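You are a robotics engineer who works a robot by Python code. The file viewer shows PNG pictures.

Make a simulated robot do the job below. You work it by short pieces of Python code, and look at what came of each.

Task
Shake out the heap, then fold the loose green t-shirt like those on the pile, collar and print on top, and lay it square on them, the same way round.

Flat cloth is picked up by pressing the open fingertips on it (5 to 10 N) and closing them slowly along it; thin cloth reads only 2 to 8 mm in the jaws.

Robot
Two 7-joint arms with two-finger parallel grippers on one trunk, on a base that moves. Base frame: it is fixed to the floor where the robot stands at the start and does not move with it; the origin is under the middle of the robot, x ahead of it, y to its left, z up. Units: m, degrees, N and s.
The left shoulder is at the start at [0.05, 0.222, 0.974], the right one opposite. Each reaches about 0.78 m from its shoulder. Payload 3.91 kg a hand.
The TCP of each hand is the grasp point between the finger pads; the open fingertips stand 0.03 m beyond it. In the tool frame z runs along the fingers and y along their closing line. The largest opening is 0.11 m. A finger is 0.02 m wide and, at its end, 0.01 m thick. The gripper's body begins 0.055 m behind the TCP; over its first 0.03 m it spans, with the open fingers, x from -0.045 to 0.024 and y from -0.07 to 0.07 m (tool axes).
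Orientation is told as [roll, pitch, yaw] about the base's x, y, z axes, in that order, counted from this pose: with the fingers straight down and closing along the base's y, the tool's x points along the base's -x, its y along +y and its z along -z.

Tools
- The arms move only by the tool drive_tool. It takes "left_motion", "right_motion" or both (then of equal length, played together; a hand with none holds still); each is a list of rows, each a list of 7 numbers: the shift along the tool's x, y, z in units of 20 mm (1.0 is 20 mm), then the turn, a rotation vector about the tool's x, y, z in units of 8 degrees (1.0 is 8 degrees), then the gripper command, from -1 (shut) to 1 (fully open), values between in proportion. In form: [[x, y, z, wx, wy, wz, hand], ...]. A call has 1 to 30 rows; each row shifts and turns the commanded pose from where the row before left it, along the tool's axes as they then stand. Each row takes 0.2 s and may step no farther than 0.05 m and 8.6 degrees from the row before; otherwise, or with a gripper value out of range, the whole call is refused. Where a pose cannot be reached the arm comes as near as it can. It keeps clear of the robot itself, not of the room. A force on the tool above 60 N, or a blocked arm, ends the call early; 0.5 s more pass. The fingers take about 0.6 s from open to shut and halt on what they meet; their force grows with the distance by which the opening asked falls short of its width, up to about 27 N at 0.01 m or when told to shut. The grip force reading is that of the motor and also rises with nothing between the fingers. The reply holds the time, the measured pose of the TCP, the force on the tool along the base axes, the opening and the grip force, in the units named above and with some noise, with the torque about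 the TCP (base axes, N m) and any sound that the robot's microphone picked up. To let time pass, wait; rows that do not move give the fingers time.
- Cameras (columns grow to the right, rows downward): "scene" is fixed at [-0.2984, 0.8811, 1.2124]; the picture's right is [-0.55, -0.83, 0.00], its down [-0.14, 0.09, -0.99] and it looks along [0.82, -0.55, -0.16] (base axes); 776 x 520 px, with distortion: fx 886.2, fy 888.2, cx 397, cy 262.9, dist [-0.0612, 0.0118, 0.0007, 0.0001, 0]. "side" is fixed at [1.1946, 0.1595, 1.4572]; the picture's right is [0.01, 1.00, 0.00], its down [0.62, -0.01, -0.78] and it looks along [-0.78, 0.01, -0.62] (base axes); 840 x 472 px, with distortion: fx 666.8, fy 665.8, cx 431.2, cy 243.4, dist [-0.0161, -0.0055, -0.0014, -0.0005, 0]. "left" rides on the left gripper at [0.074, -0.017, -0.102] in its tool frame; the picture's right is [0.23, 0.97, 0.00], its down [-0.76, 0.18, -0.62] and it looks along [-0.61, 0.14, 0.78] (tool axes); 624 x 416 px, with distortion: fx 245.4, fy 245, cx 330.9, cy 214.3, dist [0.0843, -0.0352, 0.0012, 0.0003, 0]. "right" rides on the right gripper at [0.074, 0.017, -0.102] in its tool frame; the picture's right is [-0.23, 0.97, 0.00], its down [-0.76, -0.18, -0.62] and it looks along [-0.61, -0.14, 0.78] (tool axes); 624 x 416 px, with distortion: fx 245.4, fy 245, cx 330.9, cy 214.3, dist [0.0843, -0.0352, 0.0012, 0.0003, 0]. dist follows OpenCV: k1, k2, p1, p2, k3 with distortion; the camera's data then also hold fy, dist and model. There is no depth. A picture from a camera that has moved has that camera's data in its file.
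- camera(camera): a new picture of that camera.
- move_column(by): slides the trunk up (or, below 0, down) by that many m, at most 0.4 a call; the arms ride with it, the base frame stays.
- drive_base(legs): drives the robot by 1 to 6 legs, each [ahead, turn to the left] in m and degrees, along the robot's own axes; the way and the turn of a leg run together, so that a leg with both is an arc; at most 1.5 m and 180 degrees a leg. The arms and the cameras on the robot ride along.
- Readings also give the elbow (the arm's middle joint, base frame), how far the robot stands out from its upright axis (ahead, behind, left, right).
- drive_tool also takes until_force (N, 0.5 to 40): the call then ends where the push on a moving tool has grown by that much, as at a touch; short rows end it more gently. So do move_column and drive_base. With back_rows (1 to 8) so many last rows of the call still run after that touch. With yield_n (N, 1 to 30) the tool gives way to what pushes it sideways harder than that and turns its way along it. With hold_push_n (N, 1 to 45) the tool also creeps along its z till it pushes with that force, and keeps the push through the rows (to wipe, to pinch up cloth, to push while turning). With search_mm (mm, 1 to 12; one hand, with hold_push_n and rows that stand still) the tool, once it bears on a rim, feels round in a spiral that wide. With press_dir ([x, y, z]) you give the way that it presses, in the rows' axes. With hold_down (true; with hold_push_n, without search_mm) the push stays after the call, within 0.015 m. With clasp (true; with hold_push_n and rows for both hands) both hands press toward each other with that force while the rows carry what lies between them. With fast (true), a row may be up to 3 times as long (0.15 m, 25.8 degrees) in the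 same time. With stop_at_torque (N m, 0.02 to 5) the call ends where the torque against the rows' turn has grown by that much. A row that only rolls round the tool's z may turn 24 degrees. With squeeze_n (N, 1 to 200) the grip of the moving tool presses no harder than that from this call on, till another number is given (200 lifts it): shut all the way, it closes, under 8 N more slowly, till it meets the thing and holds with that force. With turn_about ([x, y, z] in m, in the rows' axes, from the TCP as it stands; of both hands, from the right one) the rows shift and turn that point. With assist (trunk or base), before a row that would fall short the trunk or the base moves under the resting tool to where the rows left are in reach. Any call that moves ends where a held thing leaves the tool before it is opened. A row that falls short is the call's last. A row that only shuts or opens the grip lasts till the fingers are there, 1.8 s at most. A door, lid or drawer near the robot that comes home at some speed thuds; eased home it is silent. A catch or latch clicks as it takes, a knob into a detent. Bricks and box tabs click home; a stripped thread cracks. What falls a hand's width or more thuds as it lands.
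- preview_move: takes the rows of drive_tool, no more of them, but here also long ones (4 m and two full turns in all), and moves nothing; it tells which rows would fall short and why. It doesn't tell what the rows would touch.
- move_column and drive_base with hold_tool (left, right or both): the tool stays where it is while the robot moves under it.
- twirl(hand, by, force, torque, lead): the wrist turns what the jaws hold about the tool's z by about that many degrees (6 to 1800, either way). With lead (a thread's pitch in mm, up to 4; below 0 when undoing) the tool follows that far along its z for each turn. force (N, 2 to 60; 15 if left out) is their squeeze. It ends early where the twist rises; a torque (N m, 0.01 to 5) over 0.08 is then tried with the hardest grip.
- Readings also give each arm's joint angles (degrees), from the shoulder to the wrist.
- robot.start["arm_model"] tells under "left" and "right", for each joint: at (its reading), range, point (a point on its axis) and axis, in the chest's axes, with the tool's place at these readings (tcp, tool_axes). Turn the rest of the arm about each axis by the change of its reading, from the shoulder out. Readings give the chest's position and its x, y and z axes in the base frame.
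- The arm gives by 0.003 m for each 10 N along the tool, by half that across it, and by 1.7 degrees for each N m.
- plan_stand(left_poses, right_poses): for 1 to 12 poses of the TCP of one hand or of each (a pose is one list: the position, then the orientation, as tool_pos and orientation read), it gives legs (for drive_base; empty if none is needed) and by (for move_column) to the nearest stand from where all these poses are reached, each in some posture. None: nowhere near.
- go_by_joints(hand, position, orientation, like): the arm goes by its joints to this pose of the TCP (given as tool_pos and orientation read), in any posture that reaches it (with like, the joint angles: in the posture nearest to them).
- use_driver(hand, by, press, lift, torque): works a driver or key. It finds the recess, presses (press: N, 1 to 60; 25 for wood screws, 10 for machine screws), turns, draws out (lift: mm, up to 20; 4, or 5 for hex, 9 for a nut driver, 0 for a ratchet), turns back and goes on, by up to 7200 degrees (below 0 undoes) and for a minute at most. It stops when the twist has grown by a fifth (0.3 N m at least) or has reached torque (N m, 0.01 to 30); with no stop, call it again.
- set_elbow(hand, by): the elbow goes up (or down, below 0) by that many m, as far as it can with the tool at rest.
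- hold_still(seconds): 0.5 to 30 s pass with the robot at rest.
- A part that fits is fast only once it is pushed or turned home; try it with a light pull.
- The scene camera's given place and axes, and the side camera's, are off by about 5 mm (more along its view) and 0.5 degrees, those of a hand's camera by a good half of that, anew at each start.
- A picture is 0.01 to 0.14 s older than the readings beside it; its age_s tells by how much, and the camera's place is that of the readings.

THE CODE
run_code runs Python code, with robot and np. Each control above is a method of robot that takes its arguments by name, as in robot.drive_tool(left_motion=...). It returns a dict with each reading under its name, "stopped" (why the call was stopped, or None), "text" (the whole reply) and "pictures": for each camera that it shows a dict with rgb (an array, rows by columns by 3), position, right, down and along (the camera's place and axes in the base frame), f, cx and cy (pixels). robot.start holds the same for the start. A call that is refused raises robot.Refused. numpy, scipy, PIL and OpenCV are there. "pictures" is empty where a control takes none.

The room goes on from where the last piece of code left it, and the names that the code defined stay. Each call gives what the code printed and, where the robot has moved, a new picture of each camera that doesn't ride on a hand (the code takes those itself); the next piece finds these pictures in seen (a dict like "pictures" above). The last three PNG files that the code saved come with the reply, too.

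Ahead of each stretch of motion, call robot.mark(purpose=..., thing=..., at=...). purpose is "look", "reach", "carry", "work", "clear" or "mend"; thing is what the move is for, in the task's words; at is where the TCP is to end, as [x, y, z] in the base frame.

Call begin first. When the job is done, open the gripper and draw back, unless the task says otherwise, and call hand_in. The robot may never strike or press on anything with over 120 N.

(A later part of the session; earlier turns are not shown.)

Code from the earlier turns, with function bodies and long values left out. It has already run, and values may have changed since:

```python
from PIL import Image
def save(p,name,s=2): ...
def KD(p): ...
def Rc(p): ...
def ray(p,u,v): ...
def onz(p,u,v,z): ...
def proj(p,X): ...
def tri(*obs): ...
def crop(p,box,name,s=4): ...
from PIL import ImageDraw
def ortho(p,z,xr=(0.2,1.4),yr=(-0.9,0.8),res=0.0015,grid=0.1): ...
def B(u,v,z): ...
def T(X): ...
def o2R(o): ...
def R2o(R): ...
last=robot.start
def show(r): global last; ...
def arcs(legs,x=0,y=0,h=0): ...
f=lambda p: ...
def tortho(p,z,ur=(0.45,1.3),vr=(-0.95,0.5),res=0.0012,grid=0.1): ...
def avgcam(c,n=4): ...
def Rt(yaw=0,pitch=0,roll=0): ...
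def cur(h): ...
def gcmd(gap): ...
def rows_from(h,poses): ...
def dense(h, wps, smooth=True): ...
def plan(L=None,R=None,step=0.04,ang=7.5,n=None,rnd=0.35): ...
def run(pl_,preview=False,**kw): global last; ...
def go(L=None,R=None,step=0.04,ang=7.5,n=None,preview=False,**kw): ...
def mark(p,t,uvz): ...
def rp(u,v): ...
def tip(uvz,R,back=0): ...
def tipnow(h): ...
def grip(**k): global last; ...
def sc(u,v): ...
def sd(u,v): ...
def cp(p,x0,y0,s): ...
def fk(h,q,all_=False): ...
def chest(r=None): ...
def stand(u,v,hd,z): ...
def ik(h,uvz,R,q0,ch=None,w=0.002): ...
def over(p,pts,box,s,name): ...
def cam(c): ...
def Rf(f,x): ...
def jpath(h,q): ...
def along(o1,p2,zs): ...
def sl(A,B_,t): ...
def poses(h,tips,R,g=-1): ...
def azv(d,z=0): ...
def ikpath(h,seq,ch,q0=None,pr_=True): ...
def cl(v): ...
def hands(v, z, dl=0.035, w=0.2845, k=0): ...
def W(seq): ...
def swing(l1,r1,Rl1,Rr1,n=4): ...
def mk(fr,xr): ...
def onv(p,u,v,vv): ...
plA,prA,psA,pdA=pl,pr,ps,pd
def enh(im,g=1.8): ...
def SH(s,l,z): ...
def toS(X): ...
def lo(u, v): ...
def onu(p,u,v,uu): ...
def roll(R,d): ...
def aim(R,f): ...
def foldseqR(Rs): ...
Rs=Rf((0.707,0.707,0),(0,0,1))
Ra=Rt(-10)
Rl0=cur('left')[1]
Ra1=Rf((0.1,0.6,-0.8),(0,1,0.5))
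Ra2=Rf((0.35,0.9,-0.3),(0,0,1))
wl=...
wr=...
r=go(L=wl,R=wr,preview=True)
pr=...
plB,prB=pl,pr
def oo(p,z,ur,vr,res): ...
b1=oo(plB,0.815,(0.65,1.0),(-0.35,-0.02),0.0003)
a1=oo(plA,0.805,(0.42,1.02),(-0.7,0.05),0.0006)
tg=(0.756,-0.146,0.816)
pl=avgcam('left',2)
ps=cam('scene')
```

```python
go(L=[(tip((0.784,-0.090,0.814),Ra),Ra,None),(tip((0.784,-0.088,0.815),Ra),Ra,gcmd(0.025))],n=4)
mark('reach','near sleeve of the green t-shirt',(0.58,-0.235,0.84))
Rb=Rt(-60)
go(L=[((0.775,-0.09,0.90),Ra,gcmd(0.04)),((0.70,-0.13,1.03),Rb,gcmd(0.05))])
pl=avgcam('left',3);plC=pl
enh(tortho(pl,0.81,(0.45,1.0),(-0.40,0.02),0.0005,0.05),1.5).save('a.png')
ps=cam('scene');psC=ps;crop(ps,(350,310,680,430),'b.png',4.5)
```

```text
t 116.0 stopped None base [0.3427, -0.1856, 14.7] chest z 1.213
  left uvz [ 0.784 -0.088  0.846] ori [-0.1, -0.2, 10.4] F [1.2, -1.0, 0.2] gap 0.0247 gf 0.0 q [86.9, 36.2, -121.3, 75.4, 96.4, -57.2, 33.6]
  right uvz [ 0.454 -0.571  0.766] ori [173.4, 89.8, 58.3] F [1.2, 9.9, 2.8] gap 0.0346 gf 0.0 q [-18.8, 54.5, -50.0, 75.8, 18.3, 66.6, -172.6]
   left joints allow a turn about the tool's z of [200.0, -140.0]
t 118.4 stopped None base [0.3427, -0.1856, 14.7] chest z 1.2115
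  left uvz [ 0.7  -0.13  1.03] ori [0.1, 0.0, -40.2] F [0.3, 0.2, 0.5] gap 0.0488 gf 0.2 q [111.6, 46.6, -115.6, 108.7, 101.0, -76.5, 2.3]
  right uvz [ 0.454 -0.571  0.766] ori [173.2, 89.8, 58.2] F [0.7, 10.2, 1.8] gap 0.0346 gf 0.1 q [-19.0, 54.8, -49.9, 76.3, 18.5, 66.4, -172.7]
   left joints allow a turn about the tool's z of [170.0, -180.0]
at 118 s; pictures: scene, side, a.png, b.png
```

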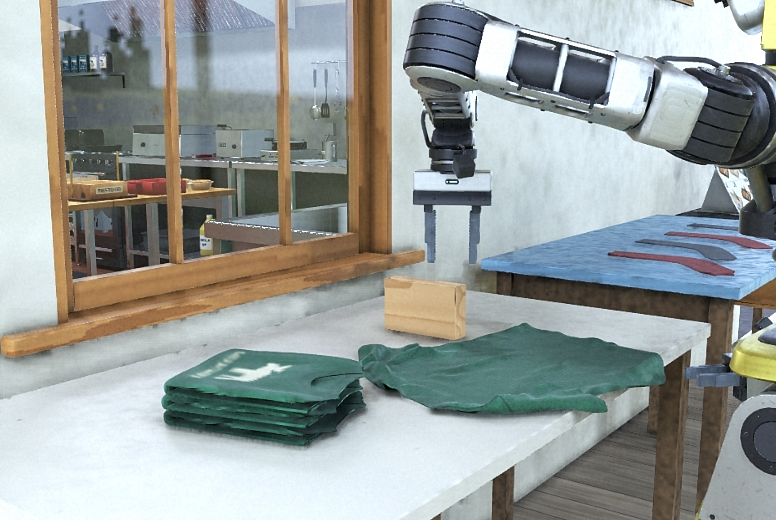

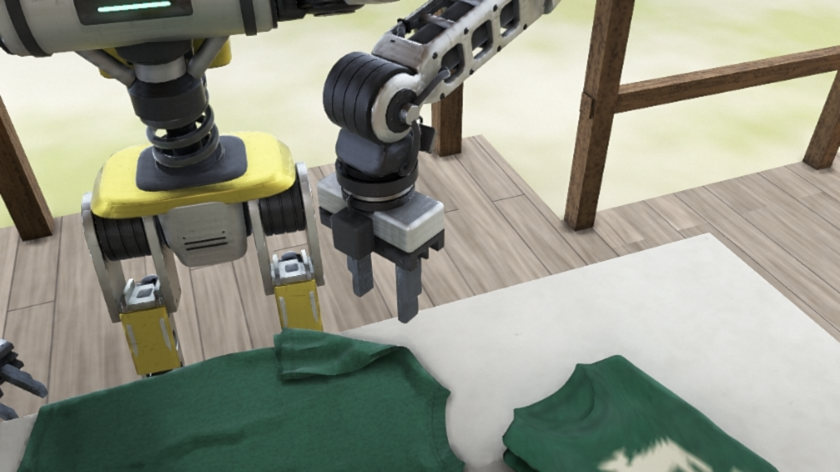

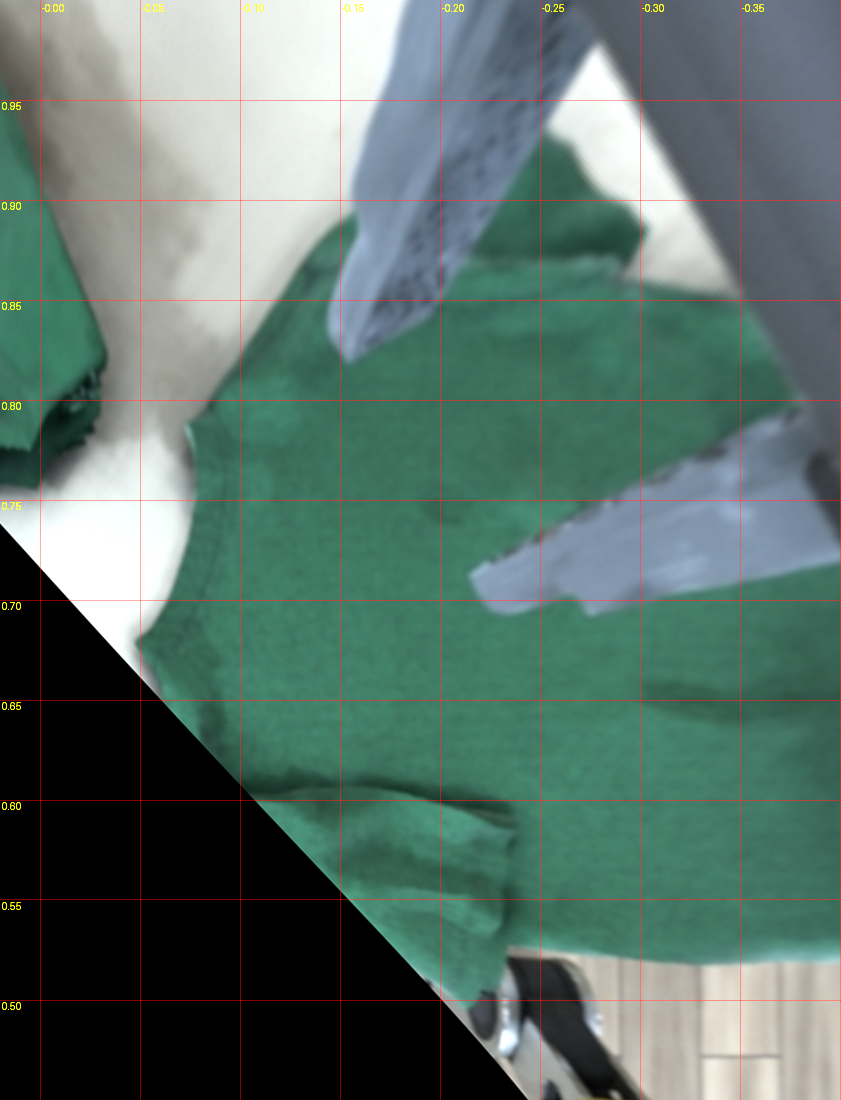

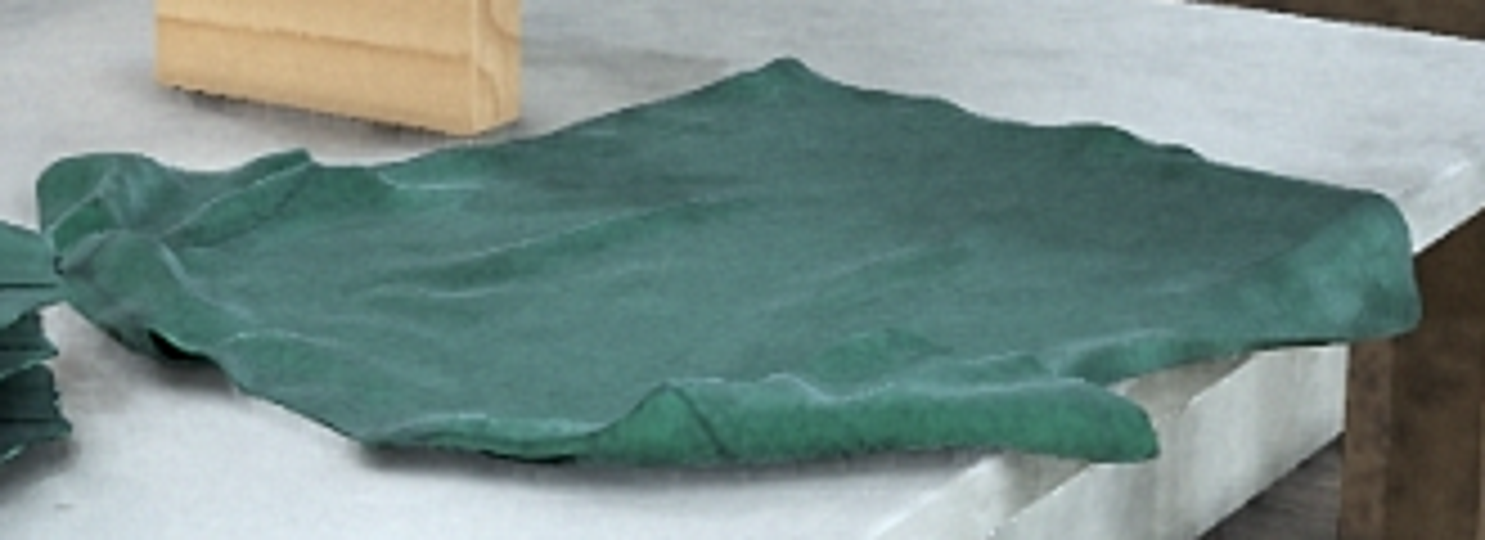

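```python
O=np.array([0.734,-0.060,0])
Rc_=Rt(-100)
go(L=[(tip((0.585,-0.222,0.875),Rc_),Rc_,gcmd(0.04))])
ps,pd,pr,pl=[avgcam(c,3) for c in ['scene','side','right','left']];plD,prD=pl,pr
enh(tortho(pl,0.815,(0.47,0.68),(-0.33,-0.12),0.0002,0.025),1.5).save('a.png');over(pr,[(0.514,-0.52,0.761)],(180,20,440,200),5,'r.png');crop(ps,(560,340,720,430),'b.png',8)
```

```text
t 120.1 stopped None base [0.3427, -0.1856, 14.7] chest z 1.2124
  left uvz [ 0.585 -0.222  0.905] ori [-0.1, -0.3, -80.0] F [1.0, 0.5, 1.7] gap 0.0396 gf 0.0 q [96.0, 29.5, -121.9, 122.3, 78.4, -62.6, -0.9]
  right uvz [ 0.454 -0.571  0.766] ori [173.0, 89.8, 58.0] F [0.7, 11.2, 2.4] gap 0.0346 gf 0.1 q [-18.9, 54.6, -50.0, 76.0, 18.4, 66.5, -172.7]
   left joints allow a turn about the tool's z of [170.0, -180.0]
at 120 s; pictures: scene, side, a.png, r.png, b.png
```

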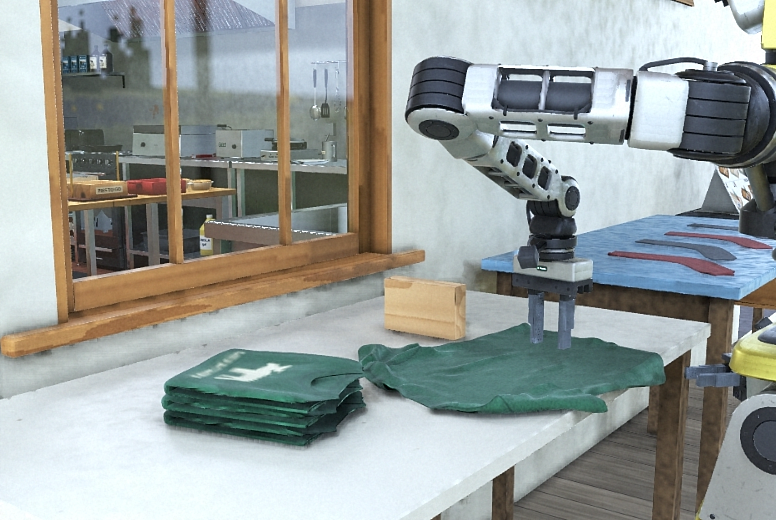

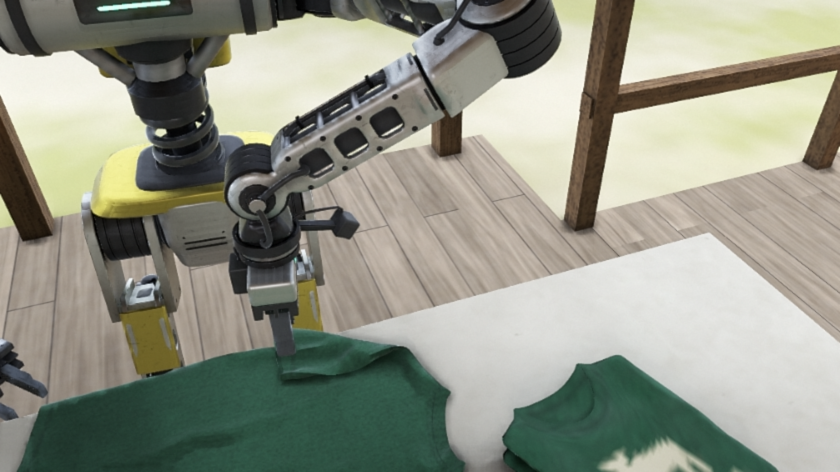

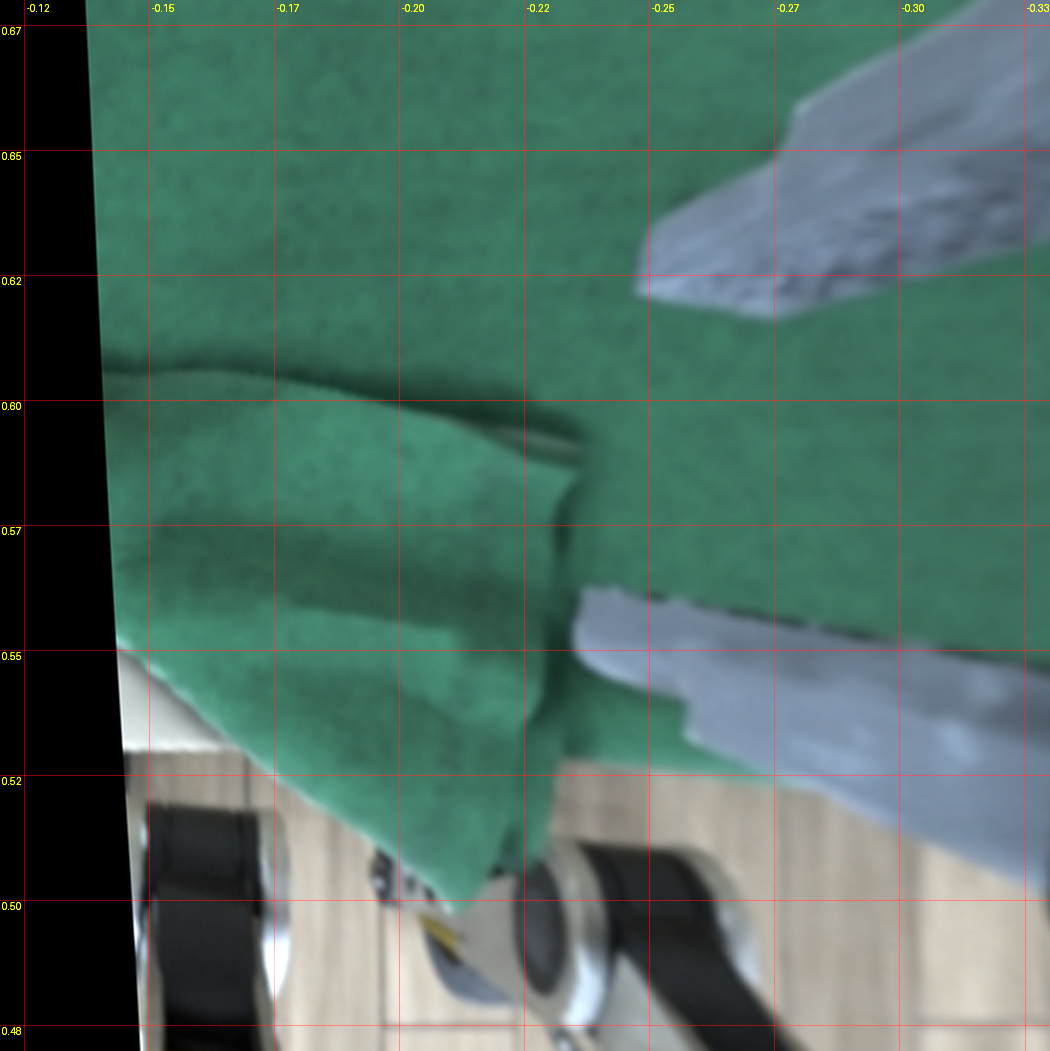

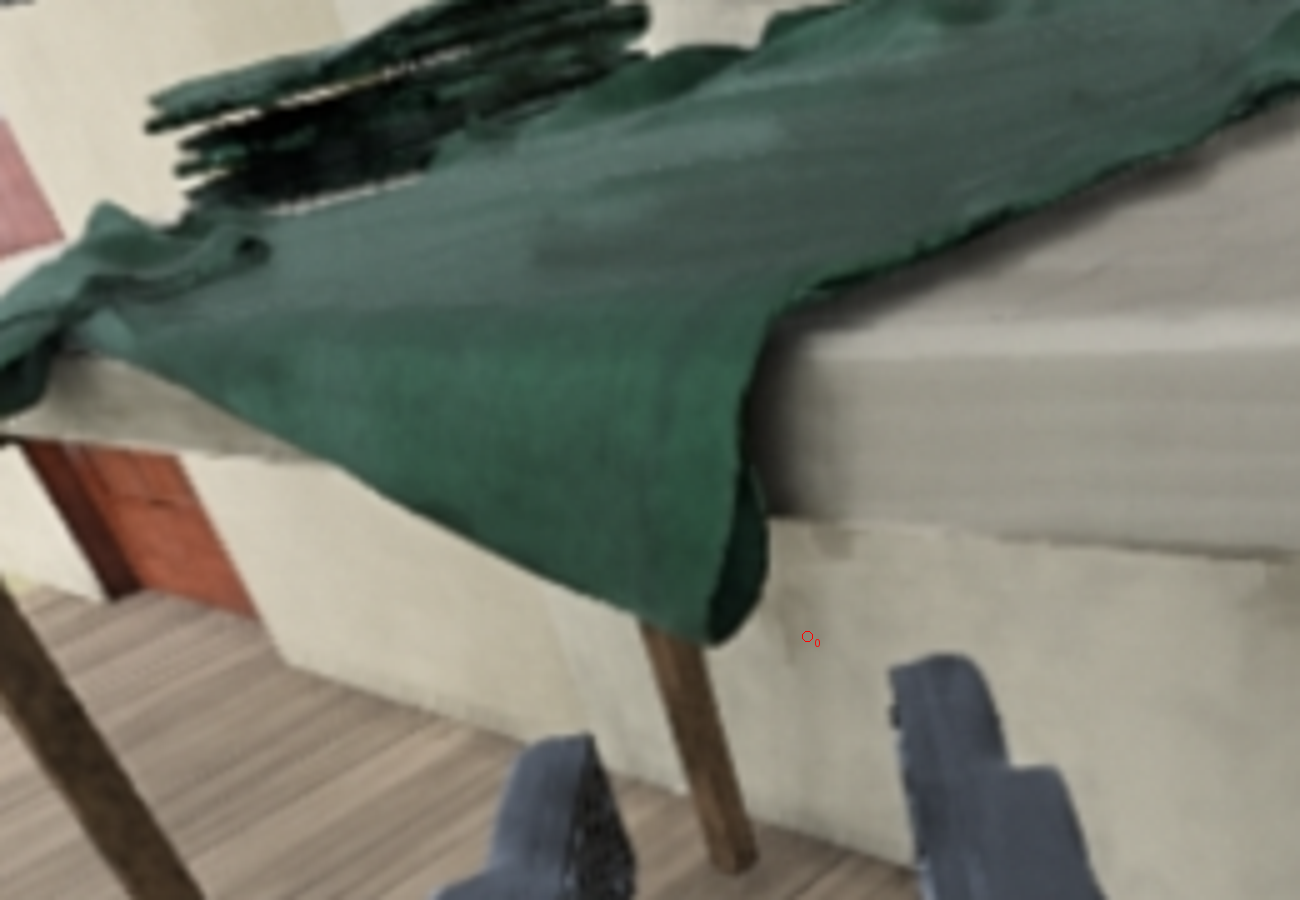

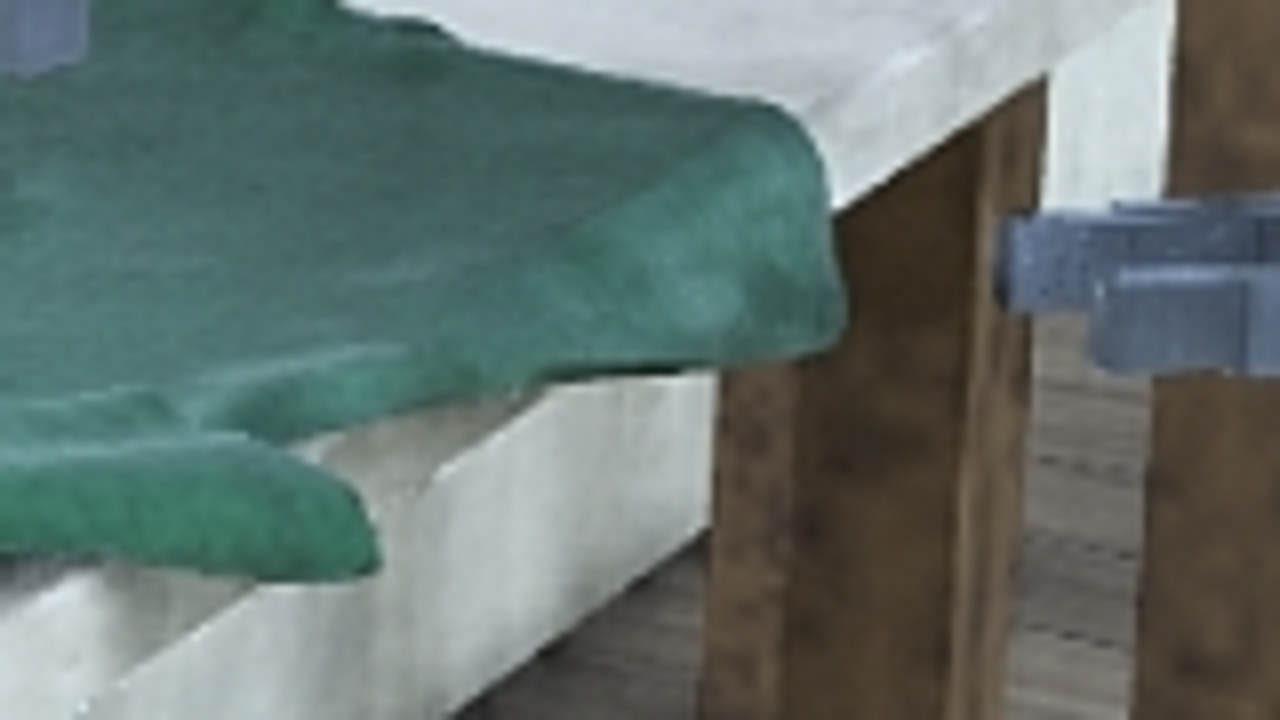

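```python
c=cp(prD,180,20,5);b=cp(ps,560,340,8)
d1=oo(plD,0.815,(0.47,0.68),(-0.33,-0.12),0.0002);c1=oo(plC,0.81,(0.45,1.0),(-0.40,0.02),0.0005)
X,e=tri(c(712,640),b(835,340));print('hem corner',T(X),e)
print('on u',onu(*c(712,640),0.510),onu(*c(712,640),0.516),'inner',onu(*c(767,545),0.522),'slab bottom',onu(*c(900,528),0.526),'slab top',onu(*c(900,345),0.526))
X,e=tri(d1(580,467),c1(517,830),c(245,228));print('cuff top',T(X),e)
X,e=tri(d1(585,447),c(270,255));print('cuff top lower',T(X),e)
```

```text
hem corner [ 0.51  -0.503  0.761] [0.0015, 0.0015]
on u [ 0.51  -0.502  0.76 ] [ 0.516 -0.494  0.756] inner [ 0.522 -0.506  0.771] slab bottom [ 0.526 -0.531  0.774] slab top [ 0.526 -0.536  0.798]
cuff top [ 0.586 -0.236  0.815] [0.0009, 0.0003, 0.0012]
cuff top lower [ 0.589 -0.24   0.807] [0.0021, 0.0021]
at 120 s; pictures: none, as the robot has not moved
```

```python
AX=79.4;av=azv(AX);lv=azv(AX-90)
tl=(0.583,-0.221,0.8085);tr=(0.516,-0.489,0.7625)
wl=[(tip((0.584,-0.221,0.83),Rc_),Rc_,gcmd(0.036)),(tip(tl,Rc_),Rc_,None)]
wr=[(tip(tr,Rs,0.035),Rs,gcmd(0.033)),(tip(tr,Rs),Rs,None)]
r=go(L=wl,R=wr,preview=True,step=0.012)
if 'every row' in r['text']:
    mark('reach','near sleeve and hem corner of the green t-shirt',tip(tr,Rs))
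    go(L=wl,R=wr,step=0.012)
    pr,pl=[avgcam(c,2) for c in ['right','left']]
    over(pr,[],(180,60,440,240),5,'r.png');over(pl,[],(200,60,460,240),5,'l.png');enh(Image.open('l.png'),1.4).save('l.png')
```

```text
every row is in reach
t 122.5 stopped None base [0.3426, -0.1856, 14.7] chest z 1.2132
  left uvz [ 0.583 -0.221  0.839] ori [-0.1, 0.4, -79.9] F [0.6, 1.2, 1.2] gap 0.0365 gf 0.0 q [87.6, 25.9, -126.9, 115.3, 69.5, -57.7, 1.3]
  right uvz [ 0.489 -0.515  0.762] ori [149.5, 89.7, 34.3] F [-9.9, -4.6, 7.2] gap 0.0342 gf 0.2 q [-19.6, 45.8, -41.6, 79.7, 8.5, 55.4, -168.5]
   left joints allow a turn about the tool's z of [180.0, -180.0]
   right joints allow a turn about the tool's z of [360.0, -40.0]
at 123 s; pictures: scene, side, r.png, l.png
```

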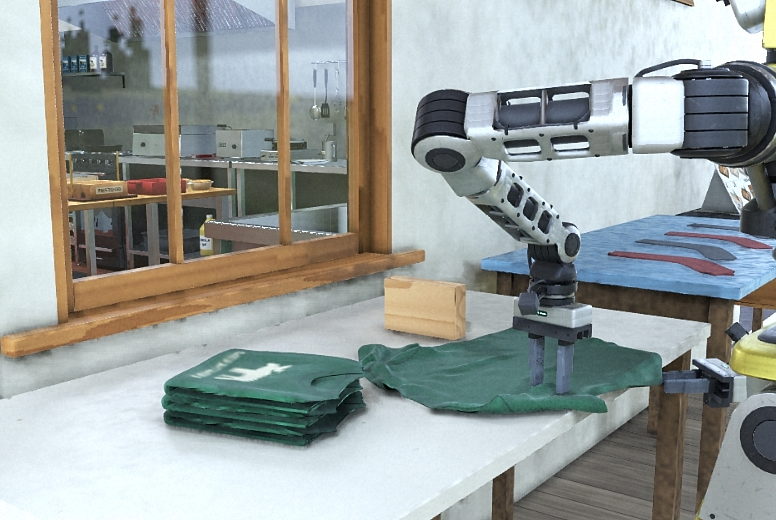

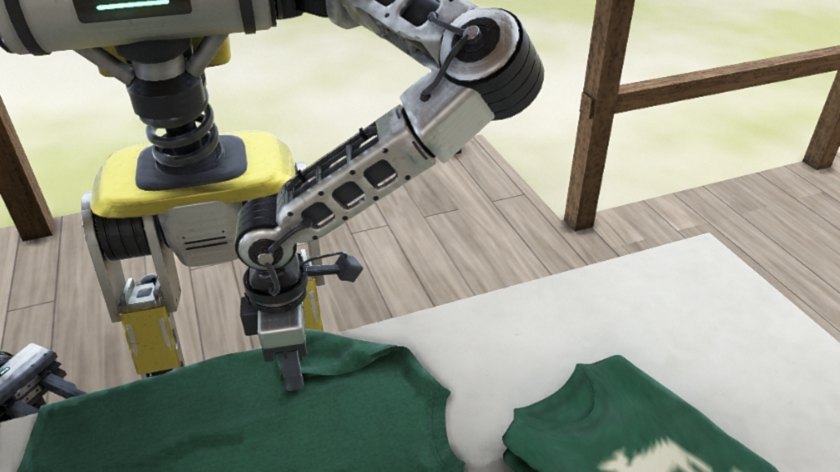

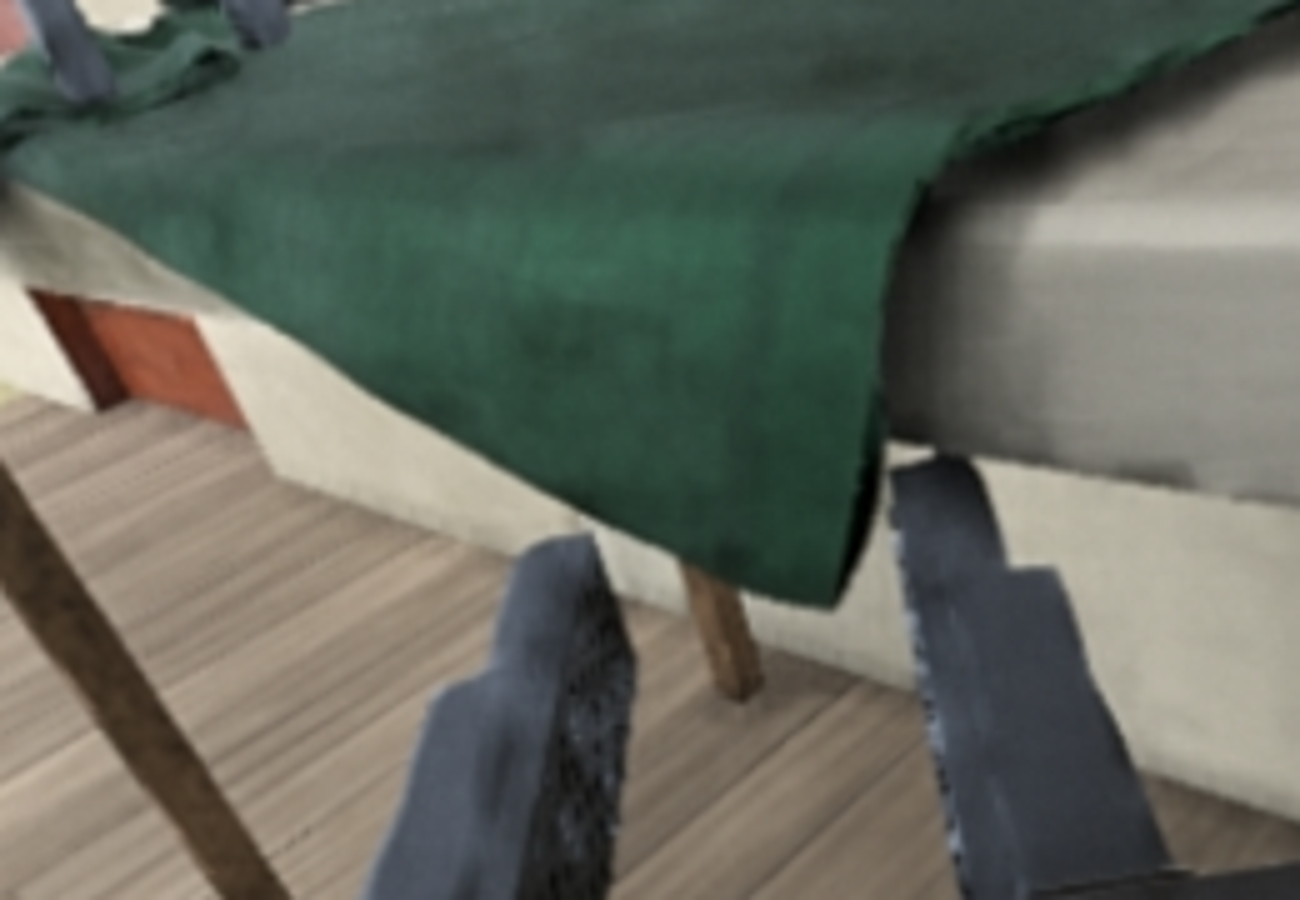

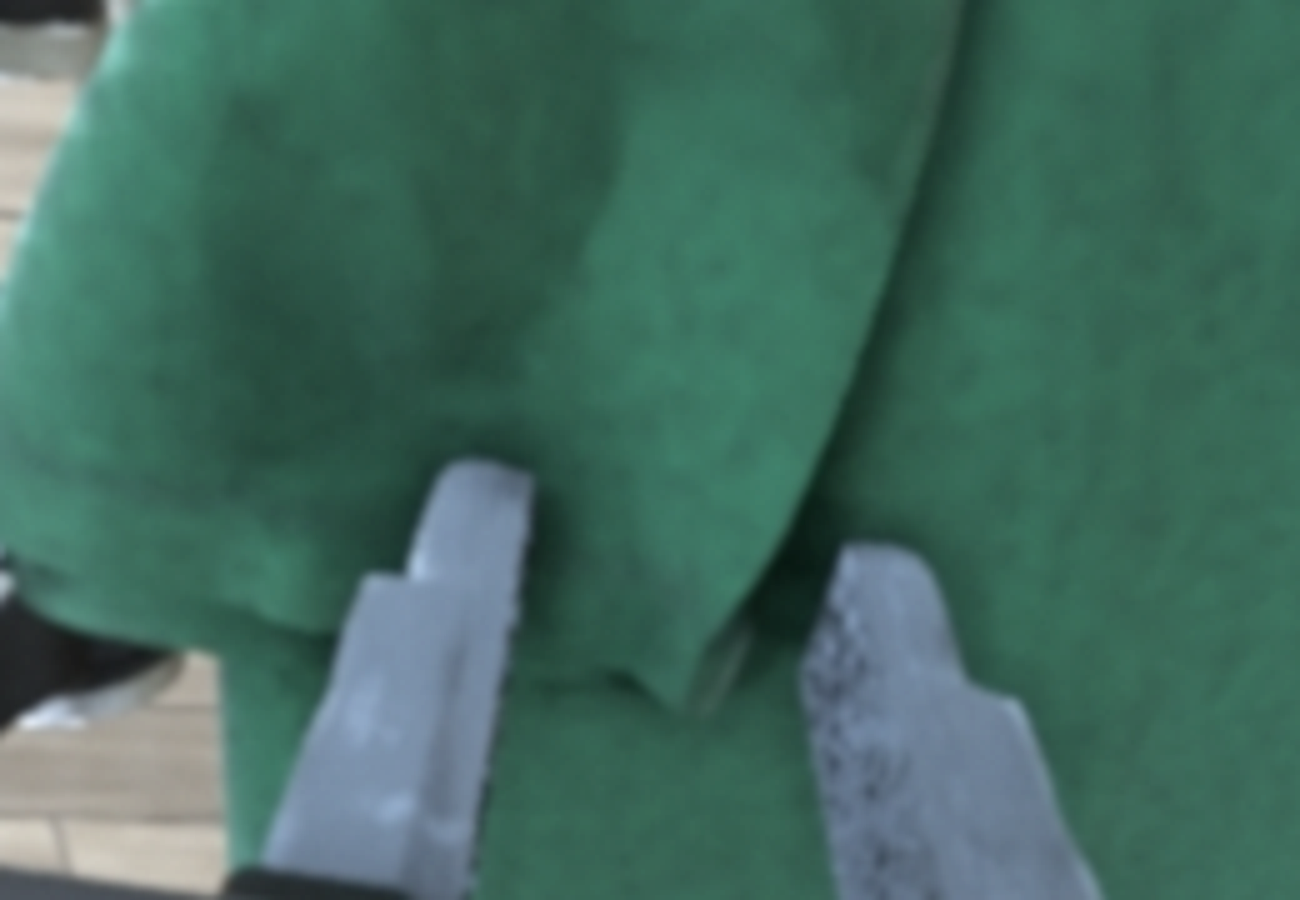

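```python
CMD={'right':(B(*tip(tr,Rs)),Rs),'left':(B(*tip(tl,Rc_)),Rc_)}
def cur(h):
    if h in CMD: return CMD[h]
    return np.array(last[h+'_tool_pos'],float),o2R(last[h+'_orientation'])
_run=run
def run(pl_,preview=False,**kw):
    r=_run(pl_,preview,**kw)
    if not preview:
        for h,ps_ in pl_.items():
            CMD.pop(h,None)
            if not r['stopped'] and 'short' not in r['text'] and not kw.get('hold_push_n'): CMD[h]=(ps_[-1][0],ps_[-1][1])
    return r
def meas(h):
    p,R=np.array(last[h+'_tool_pos'],float),o2R(last[h+'_orientation']);return T(p+0.03*R[:,2])
def seqp(lst): return [(B(*tip(X,R)),R,g) for X,R,g in lst]
gs=[0.030,0.022,0.014,0.006,0,0,0]
trs=[(0.512,-0.493,0.760),(0.515,-0.489,0.760),(0.515,-0.487,0.762),(0.513,-0.488,0.766),(0.512,-0.488,0.767),(0.512,-0.488,0.767),(0.512,-0.488,0.767)]
run({'left':seqp([(tl,Rc_,gcmd(g)) for g in gs]),'right':seqp([(X,Rs,gcmd(g)) for X,g in zip(trs,gs)])})
print(meas('left'),meas('right'))
pr,pl=[avgcam(c,2) for c in ['right','left']]
over(pr,[],(180,60,440,240),5,'r.png');over(pl,[],(200,60,460,240),5,'l.png');enh(Image.open('l.png'),1.4).save('l.png')
```

```text
t 124.6 stopped None base [0.3427, -0.1856, 14.7] chest z 1.2131
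  left uvz [ 0.584 -0.221  0.839] ori [-0.1, 0.4, -79.7] F [0.9, 1.6, 1.3] gap 0.0023 gf 21.3 q [87.6, 25.8, -126.8, 115.3, 69.7, -57.9, 1.6]
  right uvz [ 0.491 -0.509  0.767] ori [52.2, 89.8, -62.6] F [0.1, 9.4, 3.2] gap 0.0025 gf 22.4 q [-23.8, 42.7, -33.5, 82.0, -0.3, 53.3, -162.8]
   left_mean force [0.53, 1.58, 1.36]
   right_mean force [0.18, 9.42, 3.17]
   left joints allow a turn about the tool's z of [180.0, -180.0]
   right joints allow a turn about the tool's z of [360.0, -40.0]
[ 0.584 -0.221  0.809] [ 0.512 -0.488  0.767]
at 125 s; pictures: scene, side, r.png, l.png
```

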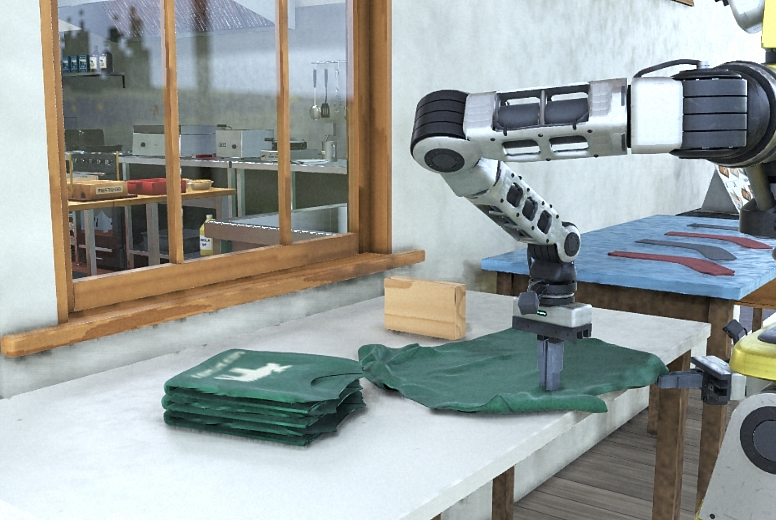

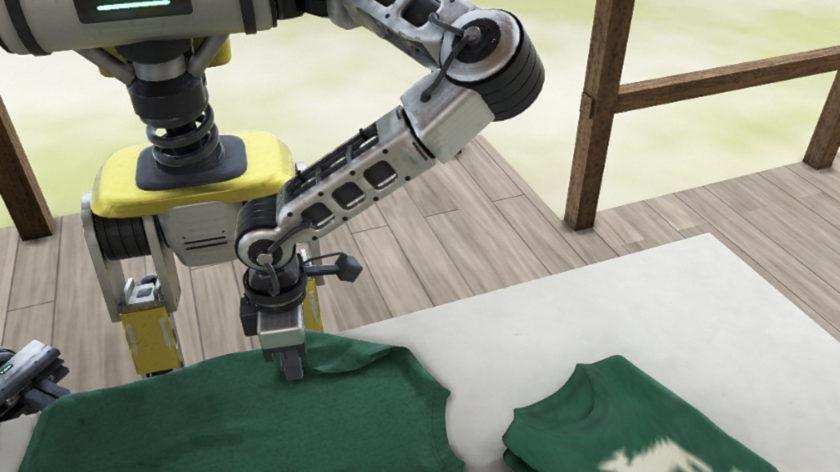

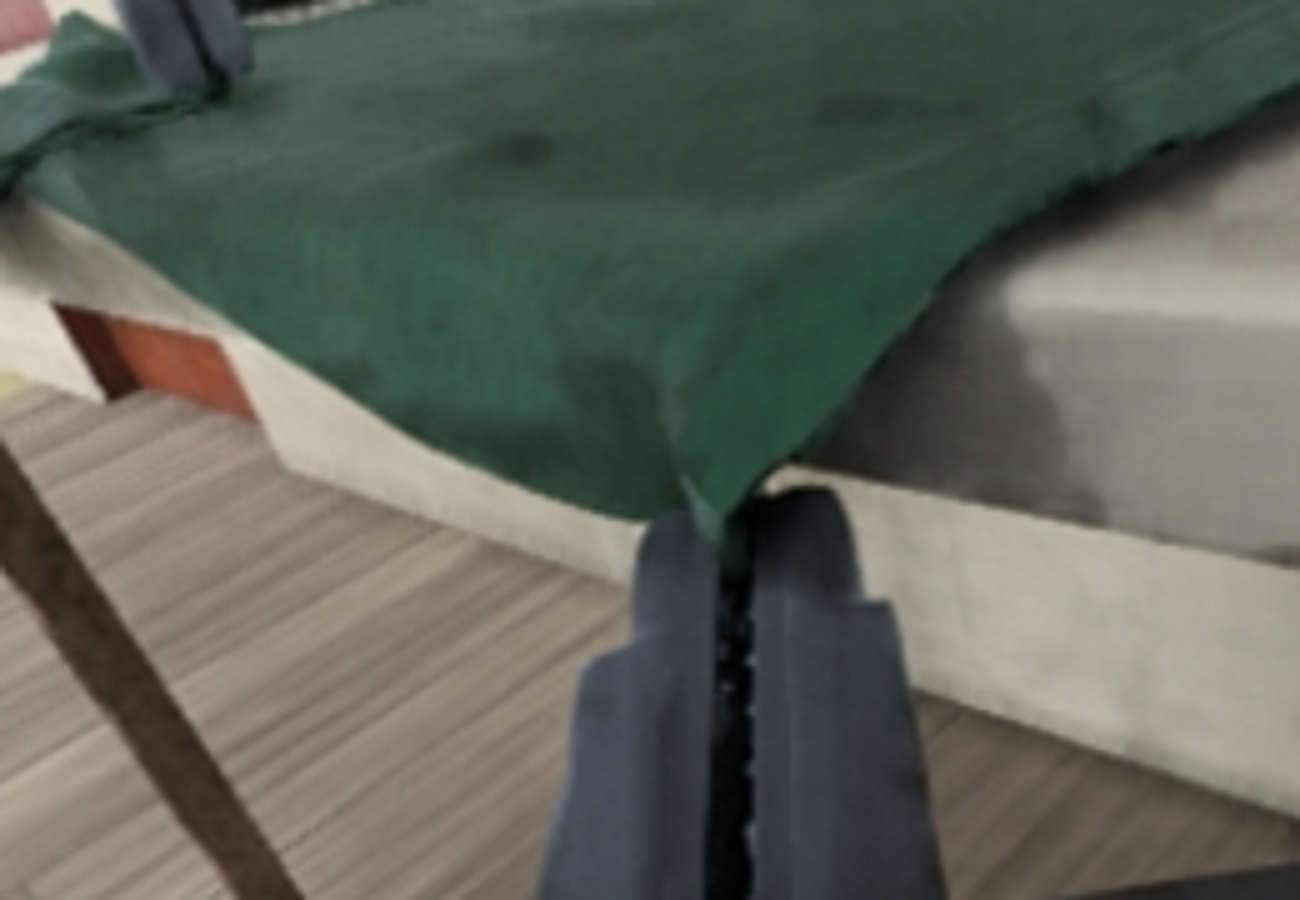

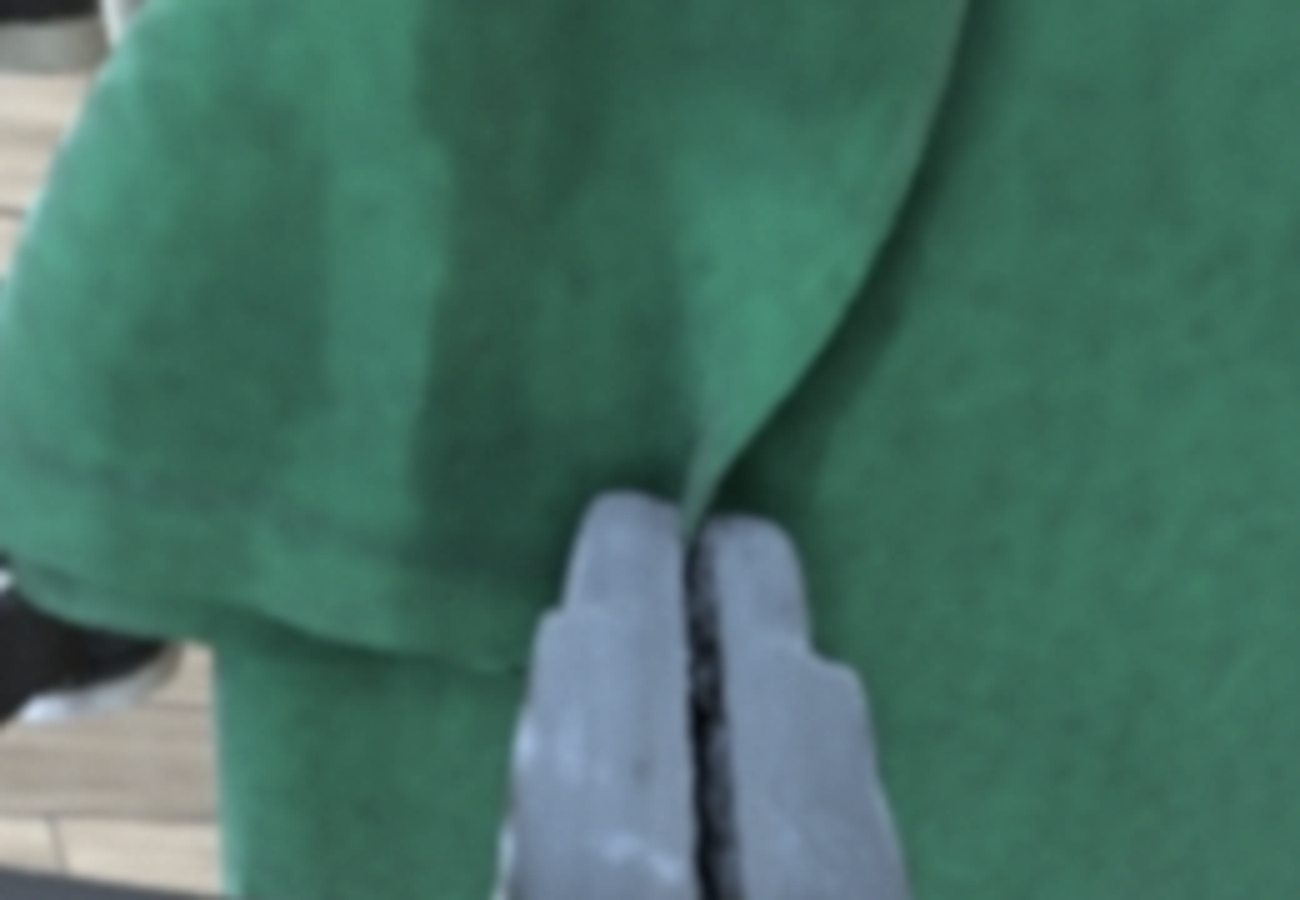

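```python
RW=[(-0.156,0.787,35,(0.55,0.8,-0.1)),(-0.152,0.827,90,(0.3,0.9,-0.3)),(-0.115,0.858,135,(0.15,0.85,-0.45)),(-0.068,0.853,175,(0.08,0.8,-0.6)),(-0.034,0.824,205,(0.05,0.7,-0.7))]
FR=[(SH(0.468,l,z),roll(aim(Rs,f),rl)) for l,z,rl,f in RW]
FL=[(SH(s,l,z),Rt(y)) for s,l,z,y in [(0.183,-0.115,0.835,-98),(0.172,-0.095,0.868,-88),(0.155,-0.05,0.885,-72),(0.138,0.005,0.865,-57),(0.128,0.048,0.822,-45)]]
r=go(L=W(FL),R=W(FR),preview=True,ang=8.3)
if 'every row' in r['text']:
    mark('work','fold the near side of the green t-shirt',FR[-1][0])
    go(L=W(FL[:4]),R=W(FR[:4]),ang=8.3,step=0.025)
    ps,pd,pr,pl=[cam(c) for c in ['scene','side','right','left']]
    crop(ps,(350,260,700,430),'b.png',4);save(pr,'r.png',1.5);crop(pd,(0,280,480,472),'c.png',3);enh(Image.open('c.png'),1.4).save('c.png')
```

```text
every row is in reach
t 129.8 stopped None base [0.3427, -0.1856, 14.7] chest z 1.2131
  left uvz [ 0.713 -0.196  0.896] ori [0.3, 0.0, -36.5] F [-0.5, -0.5, 0.8] gap 0.0023 gf 20.7 q [92.3, 30.9, -117.6, 96.0, 88.9, -63.6, 13.6]
  right uvz [ 0.578 -0.532  0.871] ori [11.0, -52.4, 90.4] F [-0.6, 6.1, 2.0] gap 0.0023 gf 22.7 q [47.6, 71.6, -85.4, 103.7, -46.1, 42.5, 91.0]
   left joints allow a turn about the tool's z of [180.0, -160.0]
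   right joints allow a turn about the tool's z of [110.0, -270.0]
at 130 s; pictures: scene, side, b.png, r.png, c.png
```

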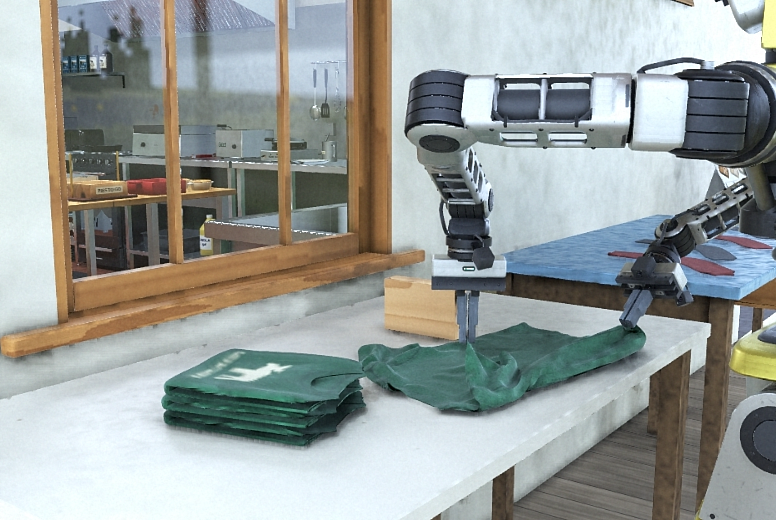

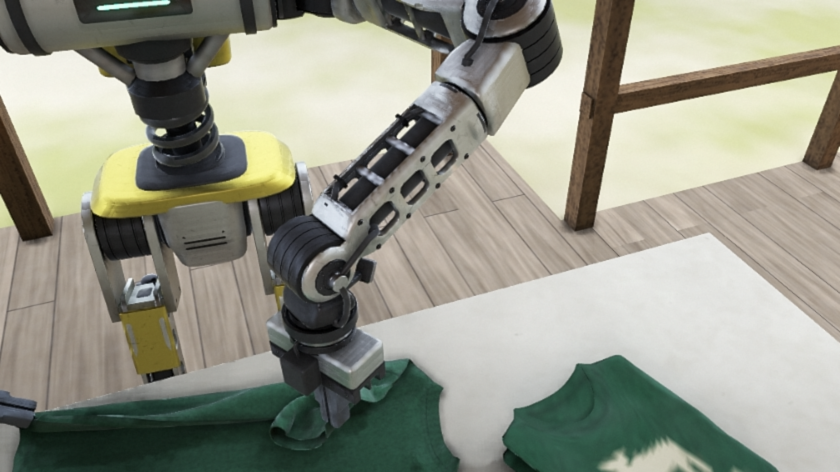

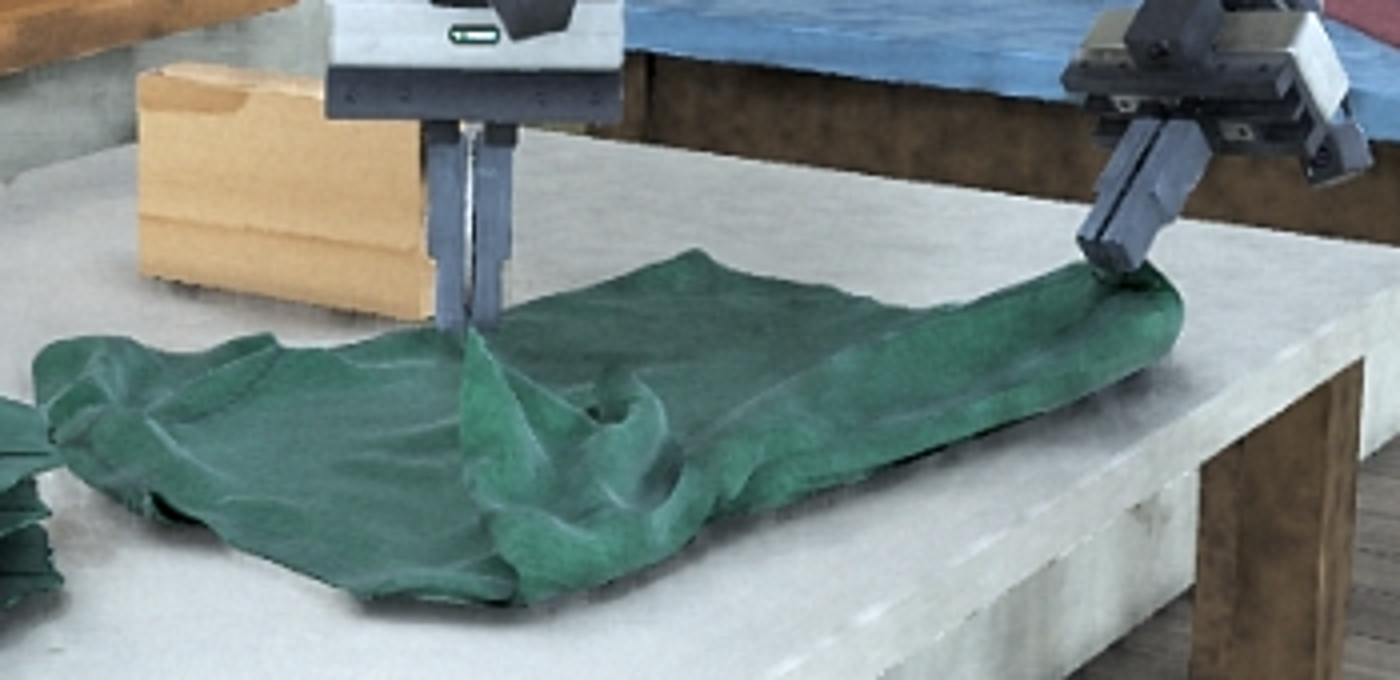

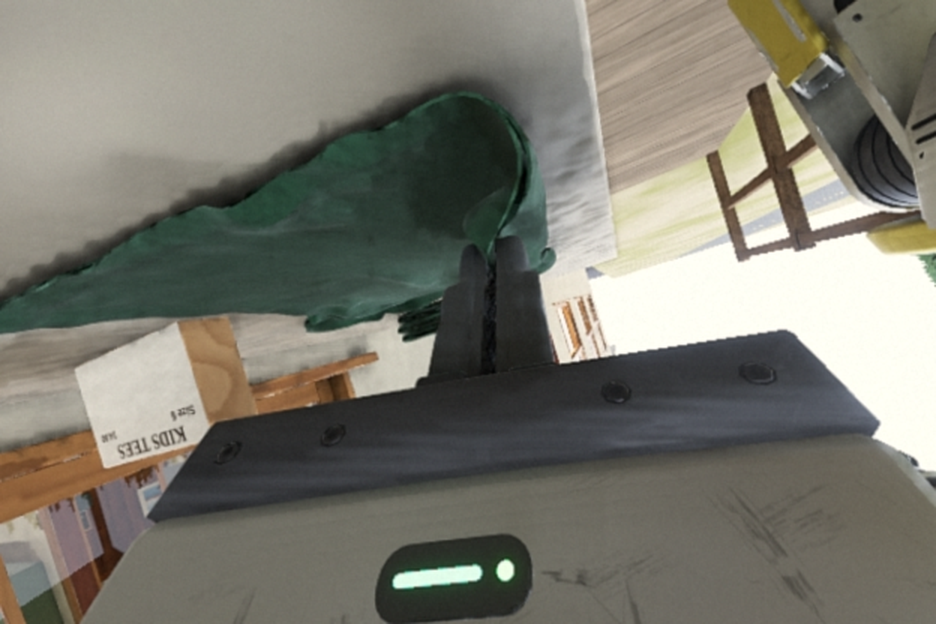

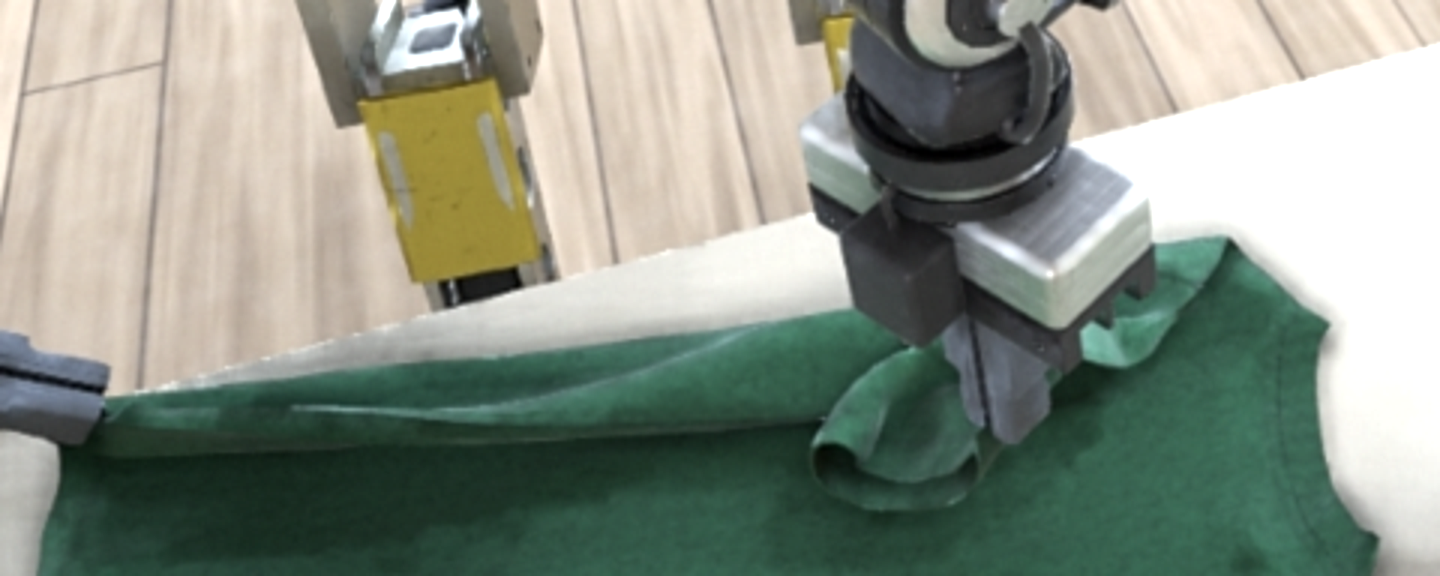

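```python
go(L=W(FL[4:]),R=W(FR[4:]),ang=6,step=0.012)
ps,pd,pr,pl=[cam(c) for c in ['scene','side','right','left']]
crop(ps,(350,260,700,430),'b.png',4);save(pr,'r.png',1.5)
def guide(im,ur,vr,res,ls=(-0.092,0,0.092)):
    d=ImageDraw.Draw(im)
    for l in ls:
        P=[SH(s,l,0) for s in (-0.02,0.5)];d.line([((vr[1]-p[1])/res,(ur[1]-p[0])/res) for p in P],fill=(255,255,0))
    return im
guide(enh(tortho(pd,0.815,(0.48,0.82),(-0.6,0.0),0.0005,0.05),1.4),(0.48,0.82),(-0.6,0.0),0.0005).save('c.png')
```

```text
t 131.8 stopped None base [0.3427, -0.1856, 14.7] chest z 1.213
  left uvz [ 0.757 -0.194  0.852] ori [0.2, 0.1, -24.6] F [-1.3, -1.2, 1.2] gap 0.0023 gf 20.8 q [85.9, 25.4, -117.7, 79.5, 91.6, -60.5, 15.1]
  right uvz [ 0.613 -0.535  0.845] ori [34.0, -31.3, 53.6] F [0.7, 4.6, 2.4] gap 0.0023 gf 22.5 q [59.2, 64.1, -96.1, 96.5, -53.7, 42.6, 132.7]
   left joints allow a turn about the tool's z of [180.0, -160.0]
   right joints allow a turn about the tool's z of [70.0, -310.0]
at 132 s; pictures: scene, side, b.png, r.png, c.png
```

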